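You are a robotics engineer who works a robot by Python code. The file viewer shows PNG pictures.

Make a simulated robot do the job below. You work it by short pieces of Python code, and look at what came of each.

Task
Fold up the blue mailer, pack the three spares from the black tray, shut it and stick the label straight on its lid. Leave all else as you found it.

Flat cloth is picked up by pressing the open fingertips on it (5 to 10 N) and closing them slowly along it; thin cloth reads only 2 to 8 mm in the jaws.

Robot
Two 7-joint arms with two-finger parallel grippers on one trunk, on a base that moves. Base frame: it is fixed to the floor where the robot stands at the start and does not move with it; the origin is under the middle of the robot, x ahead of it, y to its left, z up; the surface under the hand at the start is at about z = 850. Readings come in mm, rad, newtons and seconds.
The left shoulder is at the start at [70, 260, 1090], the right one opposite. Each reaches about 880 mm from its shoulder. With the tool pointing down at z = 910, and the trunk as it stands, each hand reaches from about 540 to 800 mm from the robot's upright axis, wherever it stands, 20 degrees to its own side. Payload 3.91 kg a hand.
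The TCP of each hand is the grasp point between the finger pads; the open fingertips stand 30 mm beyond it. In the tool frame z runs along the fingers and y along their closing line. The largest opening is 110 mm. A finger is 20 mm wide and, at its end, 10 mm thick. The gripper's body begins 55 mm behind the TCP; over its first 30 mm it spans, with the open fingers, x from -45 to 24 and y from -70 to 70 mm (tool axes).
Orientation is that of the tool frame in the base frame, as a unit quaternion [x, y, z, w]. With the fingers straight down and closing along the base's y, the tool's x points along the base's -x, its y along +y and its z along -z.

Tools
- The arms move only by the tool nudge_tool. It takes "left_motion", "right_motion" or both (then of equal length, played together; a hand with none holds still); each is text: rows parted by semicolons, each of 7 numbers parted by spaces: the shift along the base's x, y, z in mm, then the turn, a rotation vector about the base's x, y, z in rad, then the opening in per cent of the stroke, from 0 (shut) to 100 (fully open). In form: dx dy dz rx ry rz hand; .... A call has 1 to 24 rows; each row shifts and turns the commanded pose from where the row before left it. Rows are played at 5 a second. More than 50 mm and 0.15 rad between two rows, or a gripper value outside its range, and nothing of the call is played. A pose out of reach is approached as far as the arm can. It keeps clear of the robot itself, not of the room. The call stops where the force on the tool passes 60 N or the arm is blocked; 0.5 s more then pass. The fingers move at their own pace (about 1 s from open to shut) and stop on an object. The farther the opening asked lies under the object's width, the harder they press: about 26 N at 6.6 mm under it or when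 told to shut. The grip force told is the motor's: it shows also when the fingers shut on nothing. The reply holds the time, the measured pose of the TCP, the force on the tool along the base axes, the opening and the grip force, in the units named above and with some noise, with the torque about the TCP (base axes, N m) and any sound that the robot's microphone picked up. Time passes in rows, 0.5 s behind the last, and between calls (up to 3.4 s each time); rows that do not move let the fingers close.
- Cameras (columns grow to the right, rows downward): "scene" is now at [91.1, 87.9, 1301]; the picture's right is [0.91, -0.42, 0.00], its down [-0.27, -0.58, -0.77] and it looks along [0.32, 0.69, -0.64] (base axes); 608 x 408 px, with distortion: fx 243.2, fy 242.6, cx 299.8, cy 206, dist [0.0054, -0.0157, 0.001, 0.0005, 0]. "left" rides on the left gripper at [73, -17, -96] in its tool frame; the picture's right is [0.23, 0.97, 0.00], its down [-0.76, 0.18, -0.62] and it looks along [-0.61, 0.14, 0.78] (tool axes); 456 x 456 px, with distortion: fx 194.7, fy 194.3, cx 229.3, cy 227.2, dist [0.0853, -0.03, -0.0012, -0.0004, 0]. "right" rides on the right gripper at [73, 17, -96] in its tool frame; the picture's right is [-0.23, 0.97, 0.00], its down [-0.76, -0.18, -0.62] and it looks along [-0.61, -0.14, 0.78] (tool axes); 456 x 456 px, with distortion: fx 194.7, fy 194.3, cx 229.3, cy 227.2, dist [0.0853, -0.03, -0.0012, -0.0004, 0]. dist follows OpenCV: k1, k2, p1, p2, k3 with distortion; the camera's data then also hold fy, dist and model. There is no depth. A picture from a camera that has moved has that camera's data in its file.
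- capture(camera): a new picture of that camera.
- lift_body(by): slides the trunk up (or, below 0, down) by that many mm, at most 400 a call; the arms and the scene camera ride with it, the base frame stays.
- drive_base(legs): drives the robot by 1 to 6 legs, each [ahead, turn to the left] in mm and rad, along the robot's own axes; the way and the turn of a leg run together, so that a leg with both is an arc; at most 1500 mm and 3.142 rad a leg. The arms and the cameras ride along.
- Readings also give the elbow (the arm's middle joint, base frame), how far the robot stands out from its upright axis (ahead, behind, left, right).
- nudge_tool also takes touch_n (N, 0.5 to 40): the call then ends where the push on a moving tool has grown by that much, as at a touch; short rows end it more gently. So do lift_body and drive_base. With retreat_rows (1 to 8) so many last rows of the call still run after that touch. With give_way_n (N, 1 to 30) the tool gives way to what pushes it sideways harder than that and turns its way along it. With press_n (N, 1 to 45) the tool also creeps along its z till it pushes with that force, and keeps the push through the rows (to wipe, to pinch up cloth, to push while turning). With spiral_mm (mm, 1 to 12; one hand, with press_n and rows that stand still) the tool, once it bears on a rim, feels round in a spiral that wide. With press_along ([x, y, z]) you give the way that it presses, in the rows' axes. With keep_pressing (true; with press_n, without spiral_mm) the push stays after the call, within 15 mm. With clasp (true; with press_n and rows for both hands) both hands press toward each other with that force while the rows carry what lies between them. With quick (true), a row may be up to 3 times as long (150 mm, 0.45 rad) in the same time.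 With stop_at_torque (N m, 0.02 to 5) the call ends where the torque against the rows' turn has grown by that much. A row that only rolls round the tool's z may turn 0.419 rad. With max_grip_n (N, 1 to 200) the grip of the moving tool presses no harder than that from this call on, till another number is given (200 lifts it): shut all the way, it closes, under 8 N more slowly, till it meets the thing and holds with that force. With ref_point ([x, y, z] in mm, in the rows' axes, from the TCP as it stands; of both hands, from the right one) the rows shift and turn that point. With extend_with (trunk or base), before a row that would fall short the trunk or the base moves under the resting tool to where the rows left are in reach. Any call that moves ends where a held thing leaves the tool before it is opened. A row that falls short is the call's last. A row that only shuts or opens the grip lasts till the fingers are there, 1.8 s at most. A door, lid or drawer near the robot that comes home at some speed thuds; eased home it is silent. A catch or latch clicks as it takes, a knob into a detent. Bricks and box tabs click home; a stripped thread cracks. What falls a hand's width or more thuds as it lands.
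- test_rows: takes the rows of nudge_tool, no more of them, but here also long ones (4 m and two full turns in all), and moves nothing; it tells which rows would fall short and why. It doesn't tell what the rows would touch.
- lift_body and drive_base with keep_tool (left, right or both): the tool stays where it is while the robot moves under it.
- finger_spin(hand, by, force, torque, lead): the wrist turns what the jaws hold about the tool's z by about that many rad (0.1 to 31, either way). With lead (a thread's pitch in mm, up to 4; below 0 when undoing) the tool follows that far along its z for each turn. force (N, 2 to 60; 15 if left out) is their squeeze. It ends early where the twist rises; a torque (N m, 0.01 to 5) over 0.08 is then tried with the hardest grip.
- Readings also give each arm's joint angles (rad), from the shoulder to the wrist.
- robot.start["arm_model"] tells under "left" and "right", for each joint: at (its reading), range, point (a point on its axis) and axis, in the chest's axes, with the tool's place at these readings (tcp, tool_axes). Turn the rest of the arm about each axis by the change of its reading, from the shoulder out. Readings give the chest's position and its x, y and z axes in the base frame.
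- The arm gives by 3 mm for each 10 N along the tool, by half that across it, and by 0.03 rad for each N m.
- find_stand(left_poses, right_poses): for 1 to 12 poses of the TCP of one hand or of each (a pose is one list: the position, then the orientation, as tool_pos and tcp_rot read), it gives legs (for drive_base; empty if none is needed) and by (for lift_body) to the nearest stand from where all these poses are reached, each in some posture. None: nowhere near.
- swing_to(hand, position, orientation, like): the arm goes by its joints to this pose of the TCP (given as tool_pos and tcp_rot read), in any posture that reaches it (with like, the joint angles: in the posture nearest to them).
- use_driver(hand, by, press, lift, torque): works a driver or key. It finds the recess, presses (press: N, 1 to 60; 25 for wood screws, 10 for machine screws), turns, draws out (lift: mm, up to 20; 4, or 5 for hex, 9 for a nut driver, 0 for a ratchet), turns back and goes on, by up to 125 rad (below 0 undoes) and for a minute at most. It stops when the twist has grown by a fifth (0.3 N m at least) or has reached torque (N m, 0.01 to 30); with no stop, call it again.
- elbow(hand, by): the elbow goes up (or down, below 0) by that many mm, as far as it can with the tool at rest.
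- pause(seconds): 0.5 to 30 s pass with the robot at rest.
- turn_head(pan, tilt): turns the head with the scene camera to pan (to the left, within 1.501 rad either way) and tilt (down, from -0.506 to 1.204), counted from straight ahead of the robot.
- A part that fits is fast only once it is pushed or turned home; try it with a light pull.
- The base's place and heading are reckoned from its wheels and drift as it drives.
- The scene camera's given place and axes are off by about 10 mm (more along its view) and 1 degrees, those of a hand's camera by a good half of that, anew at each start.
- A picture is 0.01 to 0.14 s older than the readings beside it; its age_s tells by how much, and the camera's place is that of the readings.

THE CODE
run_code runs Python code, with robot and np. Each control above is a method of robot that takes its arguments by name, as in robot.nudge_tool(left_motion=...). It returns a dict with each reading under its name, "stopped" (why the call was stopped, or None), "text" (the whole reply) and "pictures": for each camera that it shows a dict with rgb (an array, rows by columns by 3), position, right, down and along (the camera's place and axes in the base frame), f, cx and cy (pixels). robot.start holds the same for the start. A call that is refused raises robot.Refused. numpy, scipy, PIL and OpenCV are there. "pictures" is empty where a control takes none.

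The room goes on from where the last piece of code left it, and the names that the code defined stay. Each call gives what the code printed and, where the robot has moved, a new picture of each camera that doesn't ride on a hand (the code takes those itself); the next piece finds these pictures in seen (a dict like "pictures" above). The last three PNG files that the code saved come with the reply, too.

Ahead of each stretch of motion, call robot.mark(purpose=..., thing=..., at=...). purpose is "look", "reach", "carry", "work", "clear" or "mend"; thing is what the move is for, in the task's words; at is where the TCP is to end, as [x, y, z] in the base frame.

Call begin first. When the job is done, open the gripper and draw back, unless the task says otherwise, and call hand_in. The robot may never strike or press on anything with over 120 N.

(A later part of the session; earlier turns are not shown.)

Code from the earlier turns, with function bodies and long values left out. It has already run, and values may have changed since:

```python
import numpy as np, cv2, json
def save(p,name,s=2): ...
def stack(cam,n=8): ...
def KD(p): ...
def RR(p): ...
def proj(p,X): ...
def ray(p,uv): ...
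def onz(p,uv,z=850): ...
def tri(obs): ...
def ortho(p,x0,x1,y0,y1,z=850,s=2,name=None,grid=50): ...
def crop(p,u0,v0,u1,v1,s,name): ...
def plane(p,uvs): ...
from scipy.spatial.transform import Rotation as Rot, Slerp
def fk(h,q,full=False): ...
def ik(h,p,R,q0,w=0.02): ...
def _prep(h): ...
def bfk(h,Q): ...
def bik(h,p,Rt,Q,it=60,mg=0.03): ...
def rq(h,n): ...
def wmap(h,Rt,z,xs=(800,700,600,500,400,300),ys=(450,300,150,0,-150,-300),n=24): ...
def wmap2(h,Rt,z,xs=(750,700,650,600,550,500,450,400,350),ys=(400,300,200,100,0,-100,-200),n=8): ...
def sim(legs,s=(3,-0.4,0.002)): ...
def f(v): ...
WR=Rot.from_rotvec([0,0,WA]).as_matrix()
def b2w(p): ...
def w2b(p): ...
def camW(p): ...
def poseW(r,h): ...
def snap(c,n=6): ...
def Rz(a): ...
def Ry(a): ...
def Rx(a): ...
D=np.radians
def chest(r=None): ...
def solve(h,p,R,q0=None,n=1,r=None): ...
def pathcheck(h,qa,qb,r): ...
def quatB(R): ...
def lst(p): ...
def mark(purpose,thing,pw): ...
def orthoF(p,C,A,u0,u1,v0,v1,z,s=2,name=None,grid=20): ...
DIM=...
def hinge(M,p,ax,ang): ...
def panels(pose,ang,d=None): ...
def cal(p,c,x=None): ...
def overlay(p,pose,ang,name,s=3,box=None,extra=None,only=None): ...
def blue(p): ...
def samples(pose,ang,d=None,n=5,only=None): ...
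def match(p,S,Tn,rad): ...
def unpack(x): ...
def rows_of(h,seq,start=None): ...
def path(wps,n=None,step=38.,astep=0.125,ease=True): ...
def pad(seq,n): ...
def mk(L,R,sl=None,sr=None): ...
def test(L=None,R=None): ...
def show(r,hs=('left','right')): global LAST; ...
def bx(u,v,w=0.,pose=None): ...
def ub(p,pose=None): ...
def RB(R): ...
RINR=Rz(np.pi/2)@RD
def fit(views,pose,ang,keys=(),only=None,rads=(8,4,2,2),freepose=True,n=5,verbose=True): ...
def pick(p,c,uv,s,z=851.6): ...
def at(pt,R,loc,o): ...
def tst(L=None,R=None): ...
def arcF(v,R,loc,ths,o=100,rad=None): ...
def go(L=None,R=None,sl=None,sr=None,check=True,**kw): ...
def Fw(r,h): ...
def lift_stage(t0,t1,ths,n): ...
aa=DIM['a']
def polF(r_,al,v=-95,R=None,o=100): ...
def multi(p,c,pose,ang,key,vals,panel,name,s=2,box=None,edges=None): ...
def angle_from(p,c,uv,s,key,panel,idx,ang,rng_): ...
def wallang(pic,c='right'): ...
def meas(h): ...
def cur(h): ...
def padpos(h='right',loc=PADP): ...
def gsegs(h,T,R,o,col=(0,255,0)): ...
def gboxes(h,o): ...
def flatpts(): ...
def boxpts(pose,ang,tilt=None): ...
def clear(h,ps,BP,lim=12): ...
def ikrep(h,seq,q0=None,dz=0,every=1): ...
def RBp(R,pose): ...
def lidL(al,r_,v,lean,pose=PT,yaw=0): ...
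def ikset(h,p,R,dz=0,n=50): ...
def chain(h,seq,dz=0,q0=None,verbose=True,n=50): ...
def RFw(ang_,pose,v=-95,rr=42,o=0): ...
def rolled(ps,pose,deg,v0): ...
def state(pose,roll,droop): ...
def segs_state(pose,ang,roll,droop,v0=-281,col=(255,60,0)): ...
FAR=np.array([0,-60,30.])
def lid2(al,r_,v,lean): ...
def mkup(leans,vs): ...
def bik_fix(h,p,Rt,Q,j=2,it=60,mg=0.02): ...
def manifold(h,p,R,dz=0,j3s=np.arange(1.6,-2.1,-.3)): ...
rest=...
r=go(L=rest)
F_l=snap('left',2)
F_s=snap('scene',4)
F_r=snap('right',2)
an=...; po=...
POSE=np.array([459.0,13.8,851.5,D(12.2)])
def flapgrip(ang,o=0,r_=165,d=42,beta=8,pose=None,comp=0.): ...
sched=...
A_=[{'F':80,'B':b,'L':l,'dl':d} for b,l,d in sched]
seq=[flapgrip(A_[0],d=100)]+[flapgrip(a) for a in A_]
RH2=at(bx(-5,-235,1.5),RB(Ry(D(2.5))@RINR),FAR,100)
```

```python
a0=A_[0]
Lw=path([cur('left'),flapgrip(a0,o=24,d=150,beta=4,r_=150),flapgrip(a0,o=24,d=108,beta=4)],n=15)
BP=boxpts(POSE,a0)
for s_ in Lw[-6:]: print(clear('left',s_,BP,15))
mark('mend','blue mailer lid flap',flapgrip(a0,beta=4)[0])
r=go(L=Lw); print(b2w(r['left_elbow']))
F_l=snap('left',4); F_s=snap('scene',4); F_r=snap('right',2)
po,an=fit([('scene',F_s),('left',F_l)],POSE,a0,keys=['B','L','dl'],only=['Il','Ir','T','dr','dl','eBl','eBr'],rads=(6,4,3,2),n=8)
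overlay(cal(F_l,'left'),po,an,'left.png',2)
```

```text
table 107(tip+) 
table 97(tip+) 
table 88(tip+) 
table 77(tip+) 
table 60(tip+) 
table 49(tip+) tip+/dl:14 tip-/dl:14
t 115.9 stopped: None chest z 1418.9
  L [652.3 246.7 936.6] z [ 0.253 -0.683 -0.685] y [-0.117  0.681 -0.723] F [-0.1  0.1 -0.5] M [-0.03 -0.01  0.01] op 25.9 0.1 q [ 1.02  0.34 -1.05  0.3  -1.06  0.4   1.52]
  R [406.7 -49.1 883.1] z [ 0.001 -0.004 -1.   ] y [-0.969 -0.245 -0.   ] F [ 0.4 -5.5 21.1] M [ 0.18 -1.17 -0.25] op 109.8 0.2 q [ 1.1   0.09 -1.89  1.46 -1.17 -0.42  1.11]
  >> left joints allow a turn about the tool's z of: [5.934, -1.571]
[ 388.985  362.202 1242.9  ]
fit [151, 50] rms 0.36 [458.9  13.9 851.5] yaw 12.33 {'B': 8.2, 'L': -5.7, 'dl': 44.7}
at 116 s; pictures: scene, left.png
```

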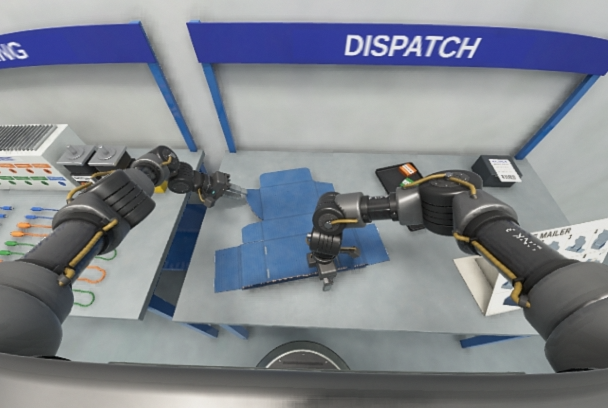

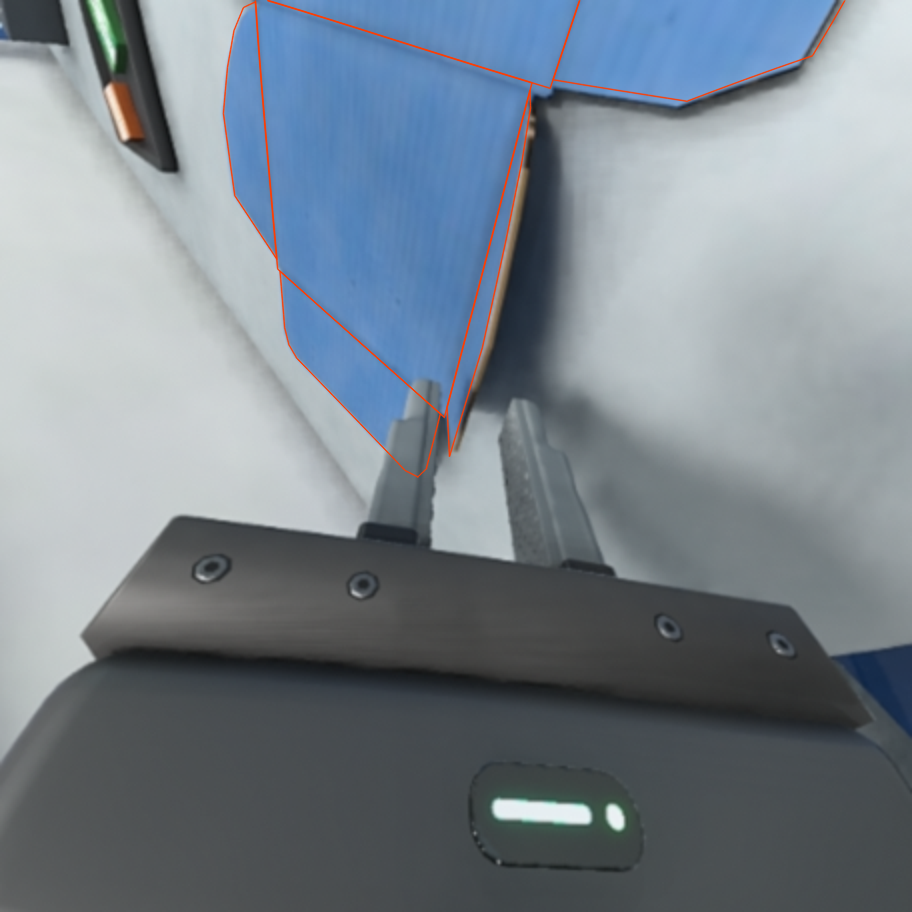

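```python
POSE=po.copy(); a0={'F':80,'B':7.5,'L':-5,'dl':44.7}; BE=7
ins=[flapgrip(a0,o=o,d=d_,beta=BE,r_=163) for d_,o in((98,24),(80,24),(62,22),(48,18),(43,12),(42,0),(42,0))]
Bs=np.array([10,14,19,25,32,39,46,53,60,67,74,80,84,85])
def sch(b): return {'F':80,'B':b,'L':float(np.interp(b,[7.5,20,35,136],[-5,0,4,4])),'dl':float(np.interp(b,[7.5,25,90,125],[44.7,43,12,0]))}
sw=[flapgrip(sch(b),o=0,beta=BE,r_=163) for b in Bs]
print(tst(L=ins+sw))
q=np.array(LAST['left_joint angles']); ikrep('left',ins[::2]+sw[::3])
```

```text
every row is in reach
   0 [652. 238. 934.] q [ 0.87  0.37 -0.61  0.51 -1.11 -0.    1.43] err 0.0 0.000 elbow [ 357.  381. 1207.]
   1 [658. 213. 909.] q [ 0.97  0.26 -0.97  0.24 -0.97  0.31  1.48] err 0.0 0.000 elbow [ 385.  332. 1225.]
   2 [662. 200. 895.] q [ 0.99  0.22 -1.26  0.25 -0.8   0.51  1.71] err 0.0 0.000 elbow [ 385.  316. 1221.]
   3 [662. 199. 895.] q [ 0.99  0.22 -1.28  0.25 -0.79  0.51  1.72] err 0.0 0.000 elbow [ 385.  315. 1220.]
   4 [659. 199. 903.] q [ 0.88  0.26 -0.65  0.35 -0.98  0.06  1.31] err 0.0 0.000 elbow [ 367.  340. 1202.]
   5 [635. 194. 948.] q [ 0.48  0.39 -0.39  1.17 -0.81 -0.21  1.28] err 0.0 0.000 elbow [ 257.  394. 1119.]
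   6 [592. 190. 987.] q [ 0.27  0.45 -0.35  1.41 -0.62  0.06  0.99] err 0.0 0.000 elbow [ 188.  415. 1095.]
   7 [ 544.  183. 1009.] q [ 0.19  0.5  -0.38  1.44 -0.56  0.4   0.68] err 0.0 0.000 elbow [ 157.  432. 1093.]
   8 [ 502.  176. 1014.] q [ 0.19  0.56 -0.48  1.42 -0.57  0.64  0.4 ] err 0.0 0.000 elbow [ 154.  448. 1101.]
at 116 s; pictures: scene
```

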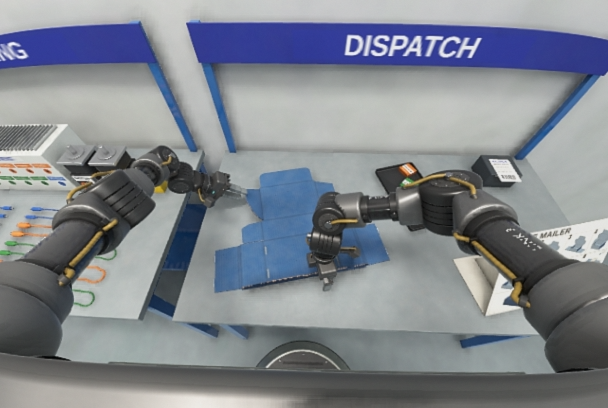

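```python
r=go(L=ins)
assert 1<r['left_opening']<6
mark('work','blue mailer back wall',sw[-1][0])
r=go(L=sw,sl=ins[-1]); print(b2w(r['left_elbow']))
F_l=snap('left',3); F_s=snap('scene',4); F_r=snap('right',2)
po,an=fit([('scene',F_s)],POSE,sch(85),keys=['B','L'],only=['Il','Ir','T','dr','eBl','eBr'],rads=(6,4,3,2),n=8)
overlay(cal(F_l,'left'),po,an,'left.png',2); overlay(cal(F_s,'scene'),po,an,'scene.png',5,(180,130,420,320)); overlay(cal(F_r,'right'),po,an,'right.png',2)
```

```text
t 117.5 stopped: None chest z 1420.5
  L [661.  203.  896.2] z [ 0.296 -0.653 -0.697] y [-0.112  0.701 -0.704] F [0.2 5.7 1.4] M [ 0.09  0.1  -0.17] op 2.3 26.2 q [ 0.99  0.24 -1.28  0.28 -0.79  0.5   1.72]
  R [406.7 -49.1 883.2] z [-0.002 -0.007 -1.   ] y [-0.969 -0.248  0.003] F [ 0.1 -4.  21.3] M [ 0.23 -1.2  -0.3 ] op 109.7 0.1 q [ 1.1   0.09 -1.89  1.46 -1.16 -0.42  1.11]
  >> left joints allow a turn about the tool's z of: [6.109, -1.222]
Traceback (most recent call last):
  File "code60", line 5, in <module>
    r=go(L=sw,sl=ins[-1]); print(b2w(r['left_elbow']))
  File "code24", line 7, in go
    r=robot.nudge_tool(**mk(L,R,sl,sr),**kw)
Refused: row 5 steps farther than a row can; nothing moved
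at 118 s; pictures: scene
```

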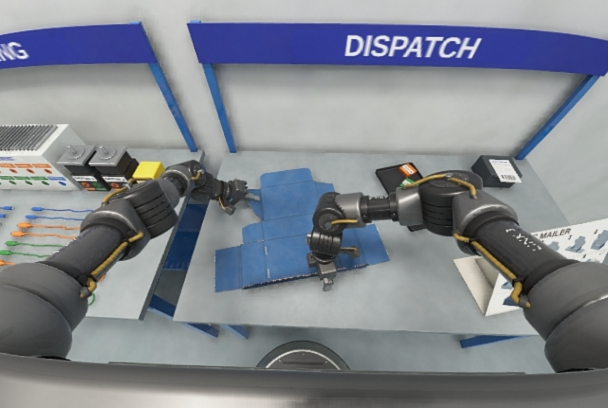

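```python
def relgrip(h,pose,ang,pn):
    M=panels(pose,ang)[pn][0]; T,R,_=meas(h); return M[:3,:3].T@(T-M[:3,3]),M[:3,:3].T@R
def absgrip(rel,pose,ang,pn,o=0):
    M=panels(pose,ang)[pn][0]; return (M[:3,:3]@rel[0]+M[:3,3],M[:3,:3]@rel[1],o)
rel=relgrip('left',POSE,a0,'dl'); print(rel[0]-[aa,DIM['bl'],0],rel[1])
rel=(np.array([rel[0][0],rel[0][1],0.]),rel[1])
def steps(seq,start):
    s=[start]+list(seq); return max(np.linalg.norm(a[0]-b[0]) for a,b in zip(s,s[1:])),max(Rot.from_matrix(a[1]@b[1].T).magnitude() for a,b in zip(s,s[1:]))
Bs=np.array([9,12,16,20,24.5,29,34,39,45,51,57,63,69,75,80,83.5,85])
sw=[absgrip(rel,POSE,sch(b),'dl') for b in Bs]; print(steps(sw,cur('left')))
r=go(L=sw); print(b2w(r['left_elbow']))
F_l=snap('left',3); F_s=snap('scene',4); F_r=snap('right',2)
po,an=fit([('scene',F_s)],POSE,sch(85),keys=['B','L'],only=['Il','Ir','T','dr','eBl','eBr'],rads=(6,4,3,2),n=8)
overlay(cal(F_l,'left'),po,an,'left.png',2); overlay(cal(F_s,'scene'),po,an,'scene.png',5,(180,130,420,320)); overlay(cal(F_r,'right'),po,an,'right.png',2)
```

```text
[163.107  45.633  -1.592] [[-0.993  0.009  0.119]
 [-0.119  0.008 -0.993]
 [-0.01  -1.    -0.007]]
(np.float64(15.396544391909481), 0.11810568425510608)
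t 121.3 stopped: None chest z 1419.6
  L [ 498.4  180.6 1014. ] z [ 0.467 -0.877  0.115] y [ 0.883  0.469 -0.01 ] F [ 0.4 10.8  1.7] M [-0.05 -0.21  0.32] op 2.3 26.0 q [ 0.25  0.67 -0.77  1.46 -0.21  0.69  0.56]
  R [407.2 -49.3 883.1] z [ 0.001 -0.007 -1.   ] y [-0.971 -0.239  0.001] F [ 1.7 -6.7 19.7] M [ 0.19 -1.19 -0.42] op 109.8 0.1 q [ 1.1   0.09 -1.89  1.46 -1.17 -0.43  1.12]
  >> left joints allow a turn about the tool's z of: [4.363, -2.967]
[ 166.797  480.278 1124.1  ]
fit [73] rms 0.20 [461.   13.8 851.5] yaw 11.10 {'B': 81.2, 'L': 10.8}
at 121 s; pictures: scene, left.png, scene.png, right.png
```

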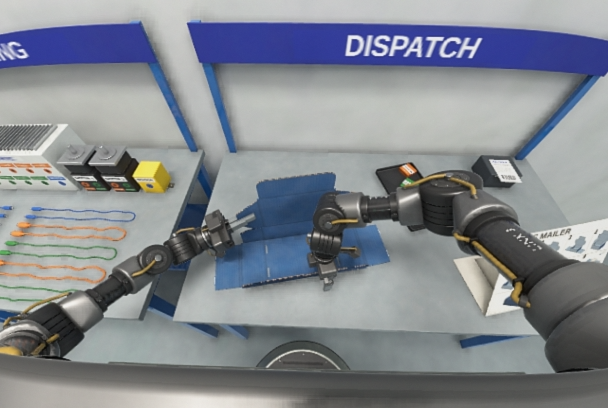

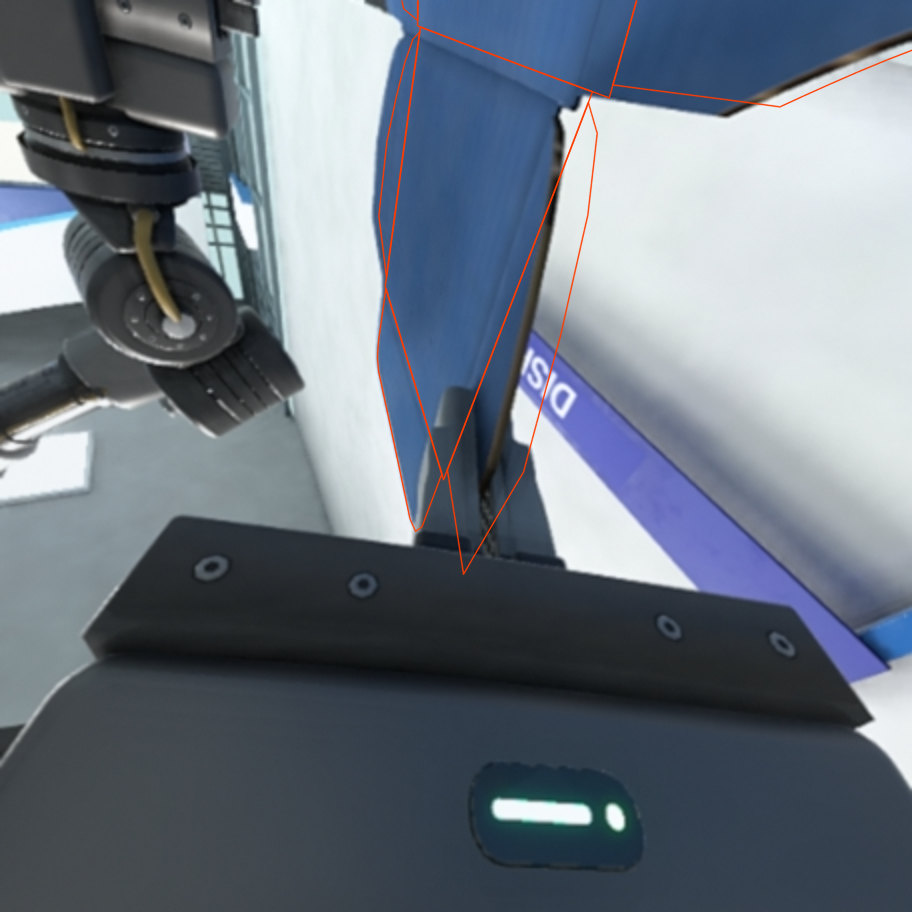

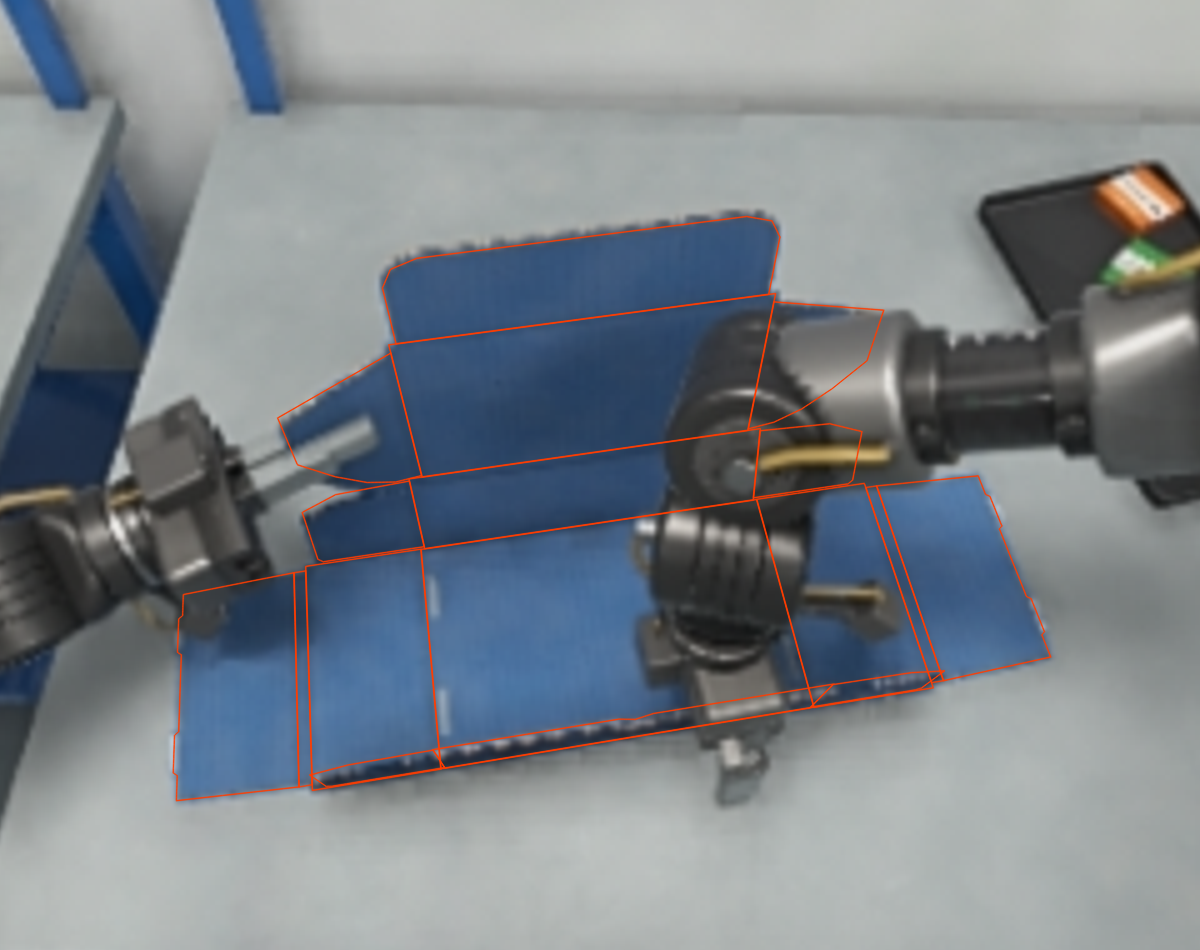

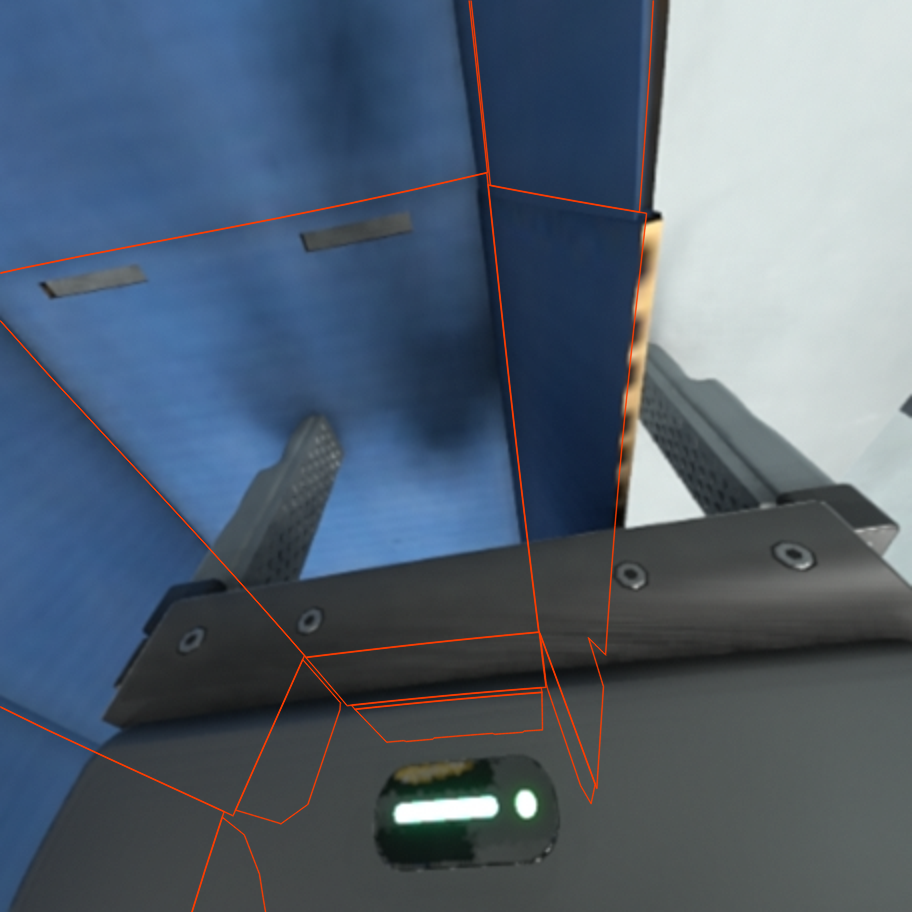

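```python
POSE=po.copy(); U=Rz(POSE[3])@[1,0,0]; V=Rz(POSE[3])@[0,1,0]
RHd=RB(Ry(D(2.5))@RINR)
pm,Rm_,_=meas('right'); pl,Rl,_=meas('left')
Rw=[(pm+[0,0,1],Rm_,100),(pm+[0,0,7]-6*V,RHd,100)]+path([(pm+[0,0,7]-6*V,RHd,100),at(bx(-8,-200,12),RHd,FAR,100),at(bx(-8,-238,8),RHd,FAR,100),at(bx(-8,-240,2.5),RHd,FAR,100)],n=8)
Lw=[(pl+V*1.0,Rl,0)]
mark('reach','blue mailer right side panel',Rw[-1][0])
r=go(Lw,Rw); print(b2w(r['right_elbow']))
r=go(R=[cur('right')]*3,press_n=18,press_along=[0,0,-1],keep_pressing=True)
F_l=snap('left',3); F_s=snap('scene',4); F_r=snap('right',3)
po,an=fit([('scene',F_s),('right',F_r)],POSE,{**sch(82),'L':10},keys=['B','L','F'],only=['Il','Ir','T','dr','eBl','eBr','eFr'],rads=(6,4,3,2),n=8)
overlay(cal(F_l,'left'),po,an,'left.png',2); overlay(cal(F_s,'scene'),po,an,'scene.png',5,(180,130,420,320)); overlay(cal(F_r,'right'),po,an,'right.png',2)
```

```text
t 124.4 stopped: None chest z 1419.2
  L [ 498.9  179.8 1014.6] z [ 0.46  -0.881  0.113] y [ 0.887  0.462 -0.009] F [-0.5  0.7 -0.8] M [0.11 0.17 0.05] op 2.3 26.4 q [ 0.25  0.68 -0.77  1.46 -0.22  0.69  0.56]
  R [ 440.  -236.5  885.2] z [-0.037 -0.006 -0.999] y [-0.98  -0.193  0.038] F [ 0.6 -0.2  1.9] M [ 0.07 -0.15  0.03] op 109.9 0.0 q [ 1.15  0.52 -1.89  1.57 -1.06 -0.33  0.82]
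  >> left joints allow a turn about the tool's z of: [4.363, -2.967]
  >> right joints allow a turn about the tool's z of: [2.269, -4.014]
[ 377.516 -424.246 1270.7  ]
t 125.2 stopped: None chest z 1419.0
  L [ 497.3  178.6 1014.4] z [ 0.459 -0.881  0.113] y [ 0.887  0.461 -0.008] F [ 0.5 -1.  -1.1] M [0.11 0.15 0.04] op 2.3 25.8 q [ 0.25  0.67 -0.77  1.46 -0.22  0.69  0.56]
  R [ 439.5 -235.3  884.3] z [-0.023 -0.001 -1.   ] y [-0.98  -0.196  0.023] F [-2.8  0.2 15.3] M [ 0.19 -0.8   0.02] op 109.4 0.0 q [ 1.14  0.53 -1.89  1.58 -1.04 -0.35  0.81]
  >> right joints allow a turn about the tool's z of: [2.443, -4.014]
fit [115, 31] rms 0.43 [452.7  14.  851.5] yaw 10.50 {'B': 84.8, 'L': 4.2, 'F': 79.2}
at 125 s; pictures: scene, left.png, scene.png, right.png
```

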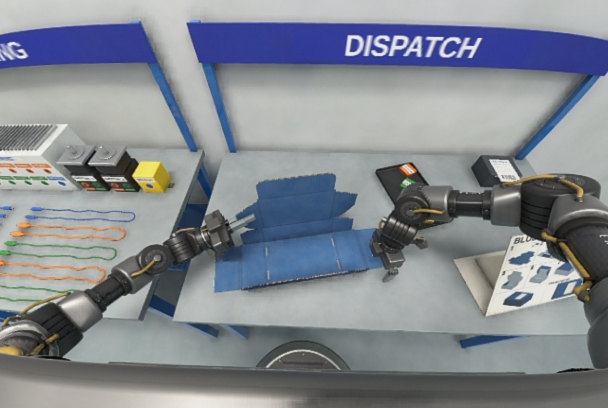

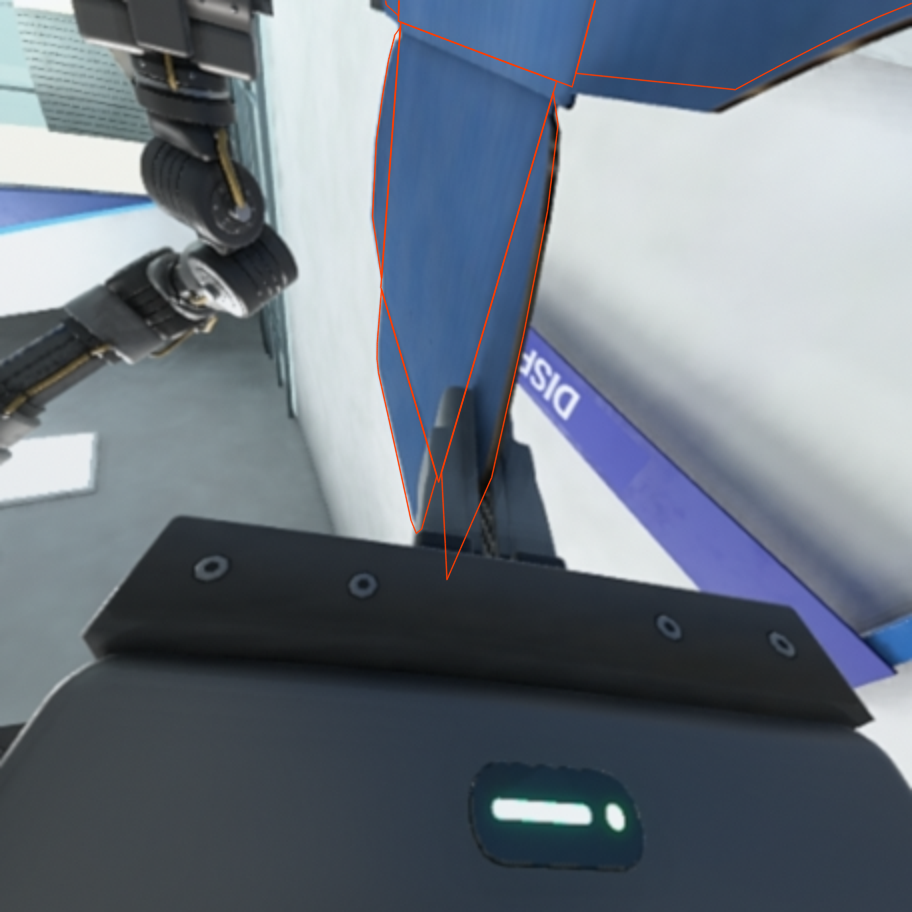

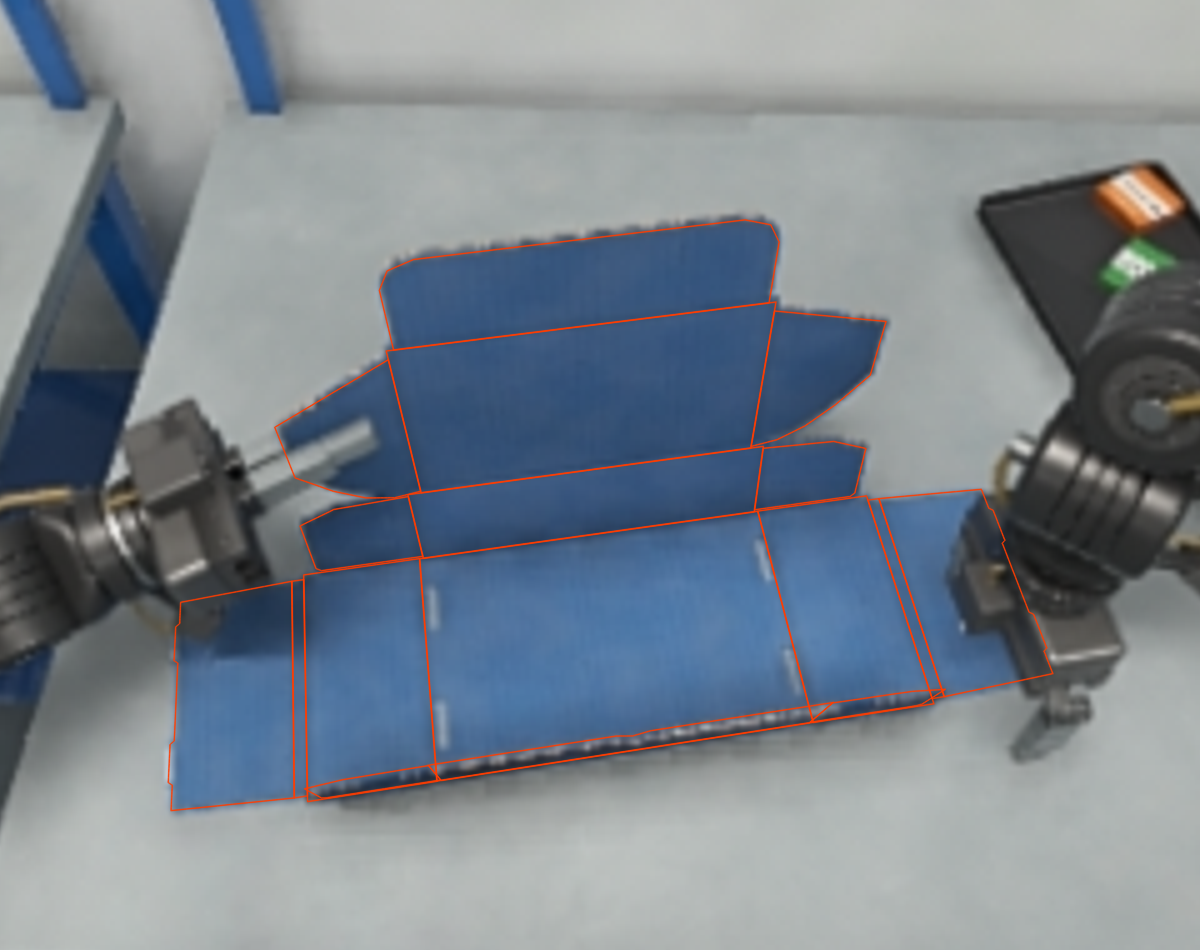

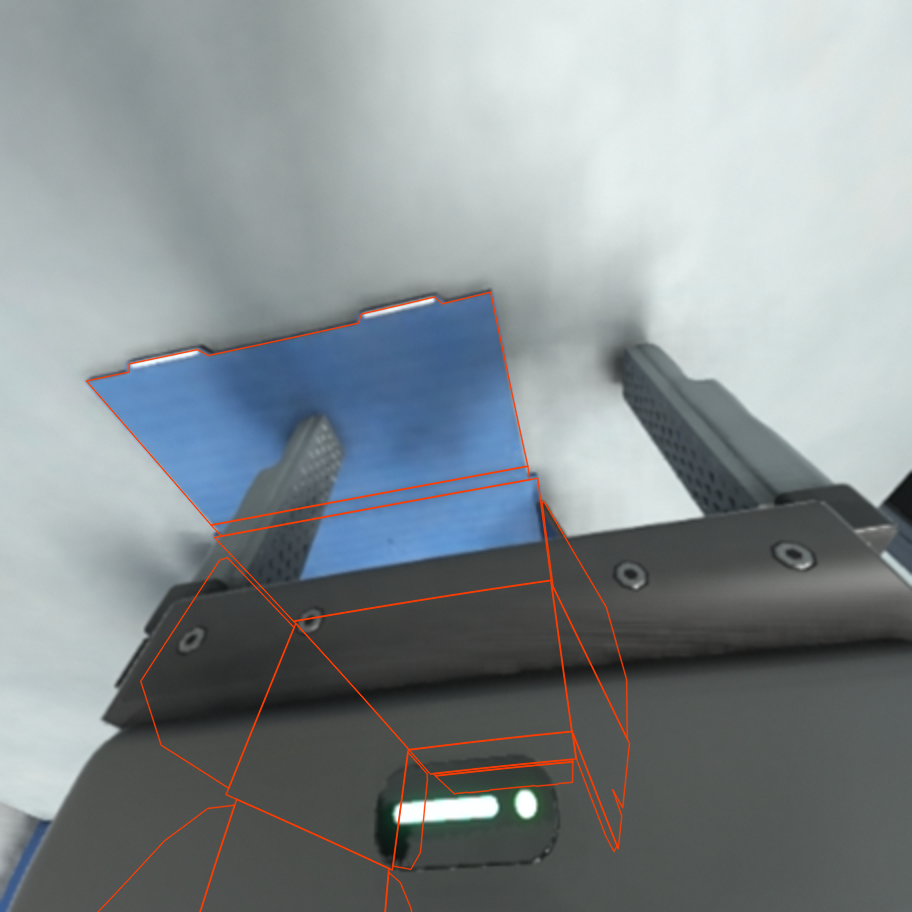

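```python
POSE=po.copy(); U=Rz(POSE[3])@[1,0,0]; V=Rz(POSE[3])@[0,1,0]
a1={'F':80,'B':84,'L':6,'dl':14.5}
rel=relgrip('left',POSE,a1,'dl'); print(rel[0]-[aa,DIM['bl'],0],rel[1])
rel=(rel[0]-[4,0,0],rel[1])
def sch2(b): return {'F':80,'B':b,'L':6,'dl':float(np.interp(b,[84,125],[14.5,2]))}
sw=[absgrip(rel,POSE,sch2(b),'dl') for b in(87,92,98,104.5,111,117.5,124,129,132.5,134,134,134)]; print(steps(sw,cur('left')))
BP=boxpts(POSE,sch2(134)); BP.pop('dl'); print(clear('left',sw[-1],BP,15),clear('right',meas('right'),BP,15))
mark('work','blue mailer back wall',sw[-1][0])
r=go(L=sw)
F_l=snap('left',3); F_s=snap('scene',4); F_r=snap('right',3)
po,an=fit([('scene',F_s),('right',F_r)],POSE,sch2(134),keys=['B','L'],only=['Il','Ir','T','dr','eBl','eBr'],rads=(6,4,3,2),n=8)
multi(F_l,'left',po,an,'B',[an['B']-5,an['B'],an['B']+5],['eBl','B'],'left.png'); overlay(cal(F_s,'scene'),po,an,'scene.png',5,(180,160,420,350))
```

```text
[163.319  47.068  -0.869] [[-0.994 -0.008  0.113]
 [-0.113  0.043 -0.993]
 [ 0.003 -0.999 -0.044]]
(np.float64(16.41028141521392), 0.11859631189441563)
table 5(cam) cam/Il:2 tip-/L:15 tip+/L:15 table 3(tip-) tip-/Ir:-0
t 127.7 stopped: None chest z 1420.0
  L [382.8 162.4 961.3] z [ 0.14  -0.98   0.144] y [0.621 0.2   0.758] F [-1.9  3.6  2.5] M [-0.27 -0.1  -0.1 ] op 2.3 26.0 q [ 0.35  0.74 -1.22  1.37 -0.12  1.   -0.38]
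  R [ 439.1 -234.8  883.5] z [-0.011 -0.002 -1.   ] y [-0.981 -0.192  0.012] F [-2.6 -2.  19.8] M [ 0.14 -1.04 -0.06] op 109.3 0.1 q [ 1.14  0.53 -1.89  1.58 -1.03 -0.36  0.81]
  >> left joints allow a turn about the tool's z of: [3.491, -4.189]
fit [52, 25] rms 0.43 [454.2  14.1 851.5] yaw 10.15 {'B': 121.3, 'L': -4.4}
at 128 s; pictures: scene, left.png, scene.png
```

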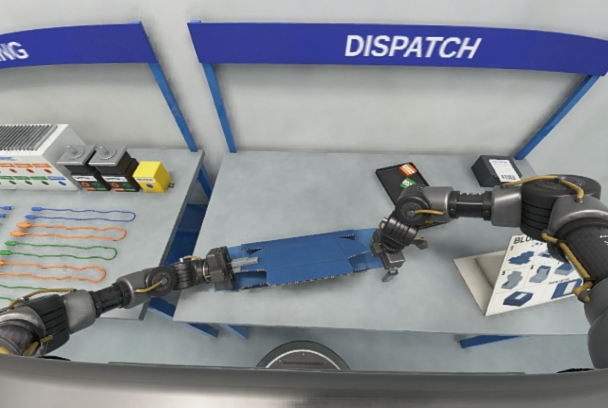

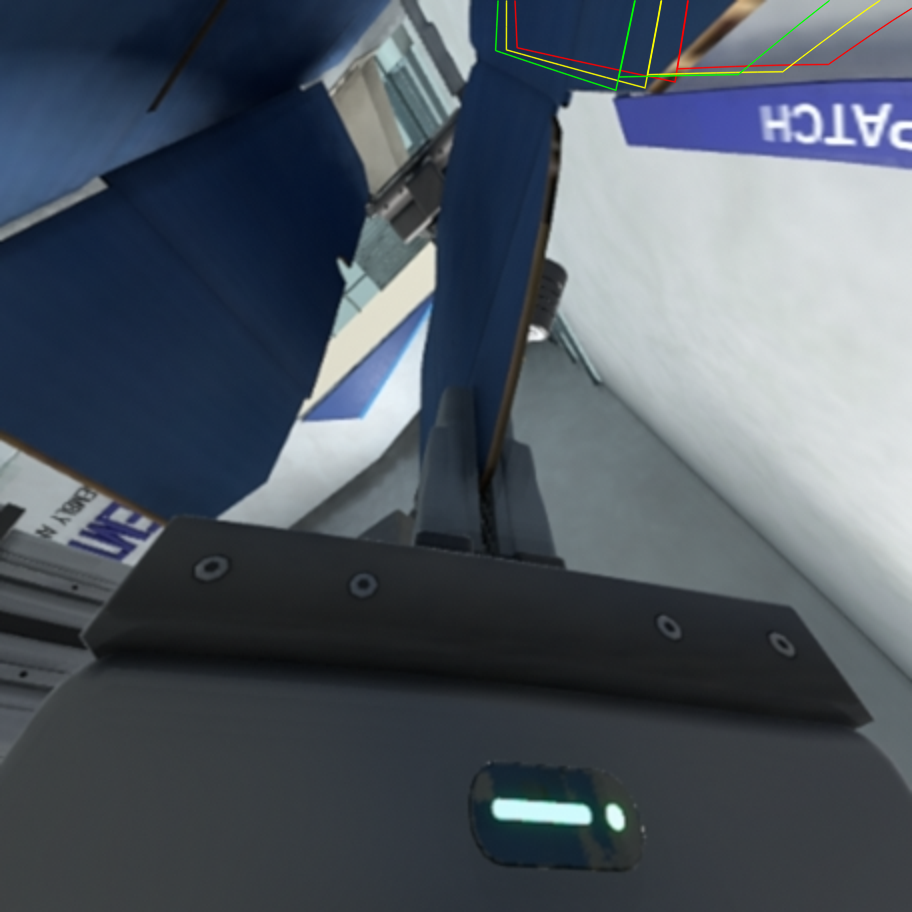

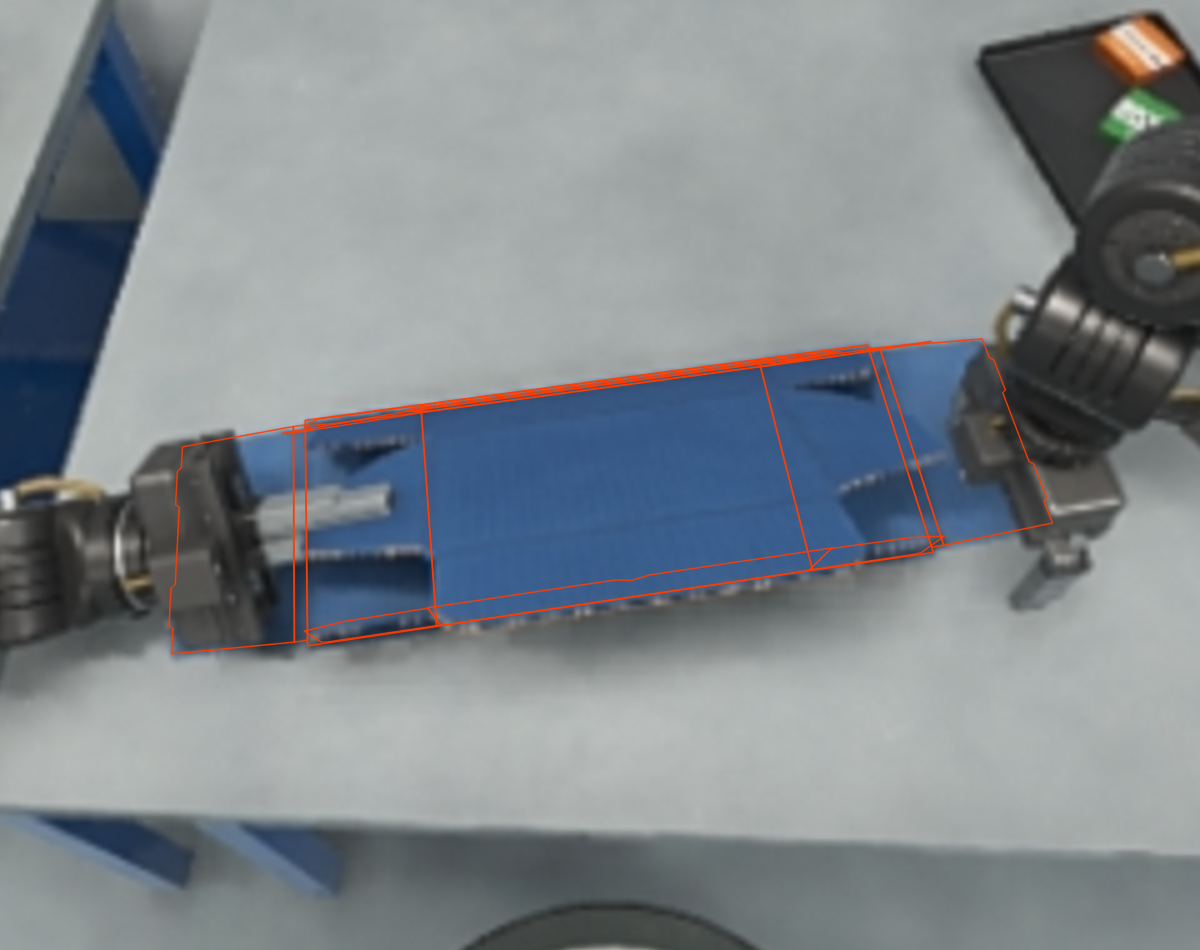

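```python
T,R,_=meas('left'); cl=cal(F_l,'left')
# flap corner at the lid crease: ray from the left camera against the flap's plane (tool y = 0)
d=ray(cl,(np.array([557,105])+.5)/2-.5)[0]; n=R[:,1]
vv=Rz(po[3])[:,1]; t=(109-(cl['position']-po[:3])@vv)/(d@vv); X=ub(cl['position']+t*d,po); print(X,'B',np.degrees(np.arctan2(X[2],X[0]-aa)),np.hypot(X[2],X[0]-aa))
print('tcp',ub(T,po))
ex=[]
for (b,l),col in zip(((128,10),(134,5),(138,0)),((255,0,0),(255,255,0),(0,255,0))):
    for n_,(M,X,fr) in panels(po,{'B':b,'L':l,'dl':2}).items():
        if n_ in('B','eBl','eBr','L','T','dl','dr'): ex+=[(X[i],X[(i+1)%len(X)],col) for i in range(len(X))]
overlay(cal(F_s,'scene'),None,None,'scene.png',7,(215,215,385,300),extra=ex); overlay(cl,None,None,'left.png',2,extra=ex)
```

```text
[ 20.675 109.     57.487] B 134.32747675975733 80.36063849237543
tcp [-44.183 158.493 109.8  ]
at 128 s; pictures: scene.png, left.png
```

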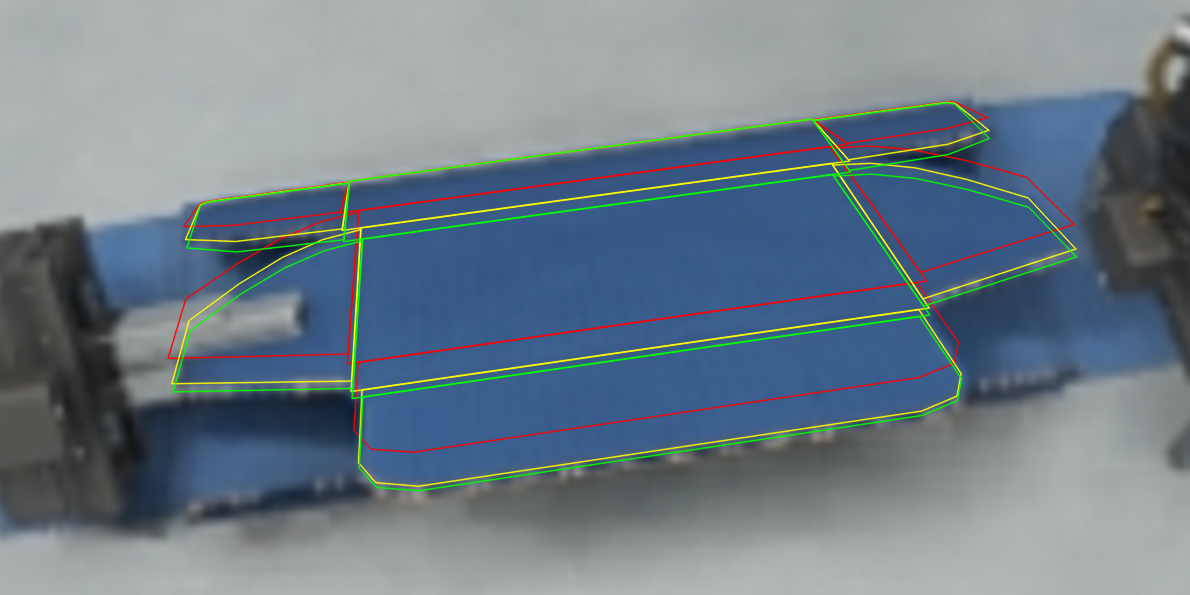

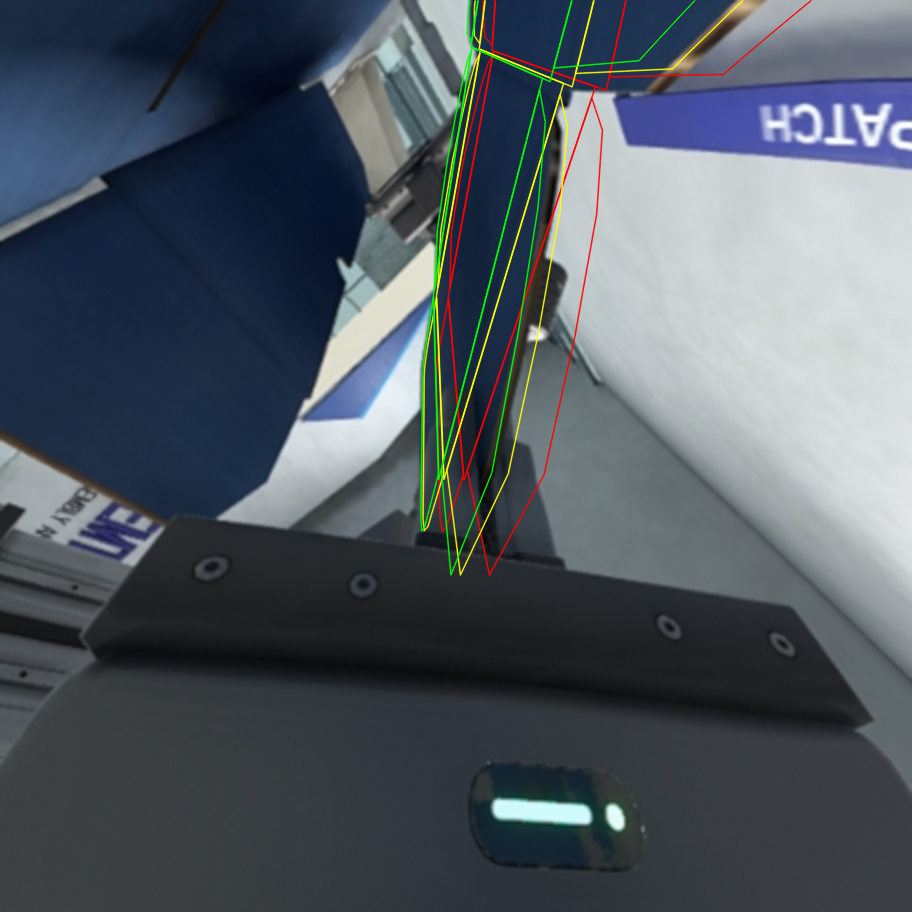

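```python
def gp(b,l,dl): return absgrip(rel,POSE,{'F':80,'B':b,'L':l,'dl':dl},'dl')
sw=[gp(135,6,0),gp(137,6,-3),gp(139,5,-5),gp(139,5,-5),gp(139,5,-5)]
BP=boxpts(POSE,{'F':80,'B':139,'L':5,'dl':-5}); BP.pop('dl'); print(clear('left',sw[-1],BP,15),clear('right',meas('right'),BP,15))
r=go(L=sw,sl=gp(134,6,2))
Fm=-np.array(r['left_contact_force'])@WR; Mm=-np.array(r['left_moment'])@WR; T=meas('left')[0]
print('moment about back crease',(np.cross((T-bx(aa,0,0))/1000,Fm)+Mm)@V)
bk=[gp(b,l,d_) for b,l,d_ in((136,4,-5),(131,2,-5),(125,0,-6),(118,-1,-7),(111,-2,-8),(104,-2,-9),(97,-2,-10),(91,-2,-10),(87,-2,-10),(85,-2,-10),(85,-2,-10),(85,-2,-10))]
r=go(L=bk,sl=sw[-1])
Fm=-np.array(r['left_contact_force'])@WR; Mm=-np.array(r['left_moment'])@WR; T=meas('left')[0]
print('moment about back crease',(np.cross((T-bx(aa,0,0))/1000,Fm)+Mm)@V)
F_l=snap('left',3); F_s=snap('scene',4); F_r=snap('right',3)
po,an=fit([('scene',F_s),('right',F_r)],POSE,{'F':80,'B':85,'L':-2,'dl':-10},keys=['B','L'],only=['Il','Ir','T','dr','eBl','eBr'],rads=(6,4,3,2),n=8)
overlay(cal(F_l,'left'),po,an,'left.png',2); overlay(cal(F_s,'scene'),po,an,'scene.png',5,(180,130,420,320))
```

```text
table 14(cam) cam/Il:10 tip-/L:15 tip+/L:15 table 3(tip-) tip-/Ir:-0
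t 129.0 stopped: None chest z 1420.0
  L [377.8 160.1 955.3] z [ 0.065 -0.997  0.044] y [0.586 0.074 0.807] F [-2.3  2.8  5. ] M [ 0.09 -0.06  0.48] op 2.3 26.1 q [ 0.44  0.77 -1.32  1.41 -0.18  0.94 -0.47]
  R [ 439.2 -234.9  883.3] z [-0.01  -0.001 -1.   ] y [-0.981 -0.192  0.01 ] F [-2.3 -2.2 18.3] M [ 0.13 -1.01 -0.1 ] op 109.4 0.0 q [ 1.14  0.54 -1.89  1.58 -1.03 -0.36  0.81]
  >> left joints allow a turn about the tool's z of: [3.316, -4.189]
moment about back crease -0.35480148483570423
t 131.4 stopped: None chest z 1420.0
  L [ 524.9  186.1 1011.7] z [ 0.071 -0.99   0.125] y [ 0.99   0.056 -0.126] F [-0.5  1.9  4.2] M [0.18 0.   0.04] op 2.3 26.4 q [ 0.7   0.59 -1.15  0.94 -0.62  1.21  0.48]
  R [ 439.3 -235.   883.3] z [-0.01  -0.001 -1.   ] y [-0.981 -0.192  0.01 ] F [-2.5 -0.7 18.5] M [ 0.17 -0.99 -0.05] op 109.5 0.1 q [ 1.14  0.54 -1.89  1.58 -1.03 -0.36  0.81]
  >> left joints allow a turn about the tool's z of: [5.236, -3.316]
moment about back crease 0.1668446509282418
fit [108, 25] rms 0.25 [454.1  13.8 851.5] yaw 10.25 {'B': 87.0, 'L': -4.3}
at 131 s; pictures: scene, left.png, scene.png
```

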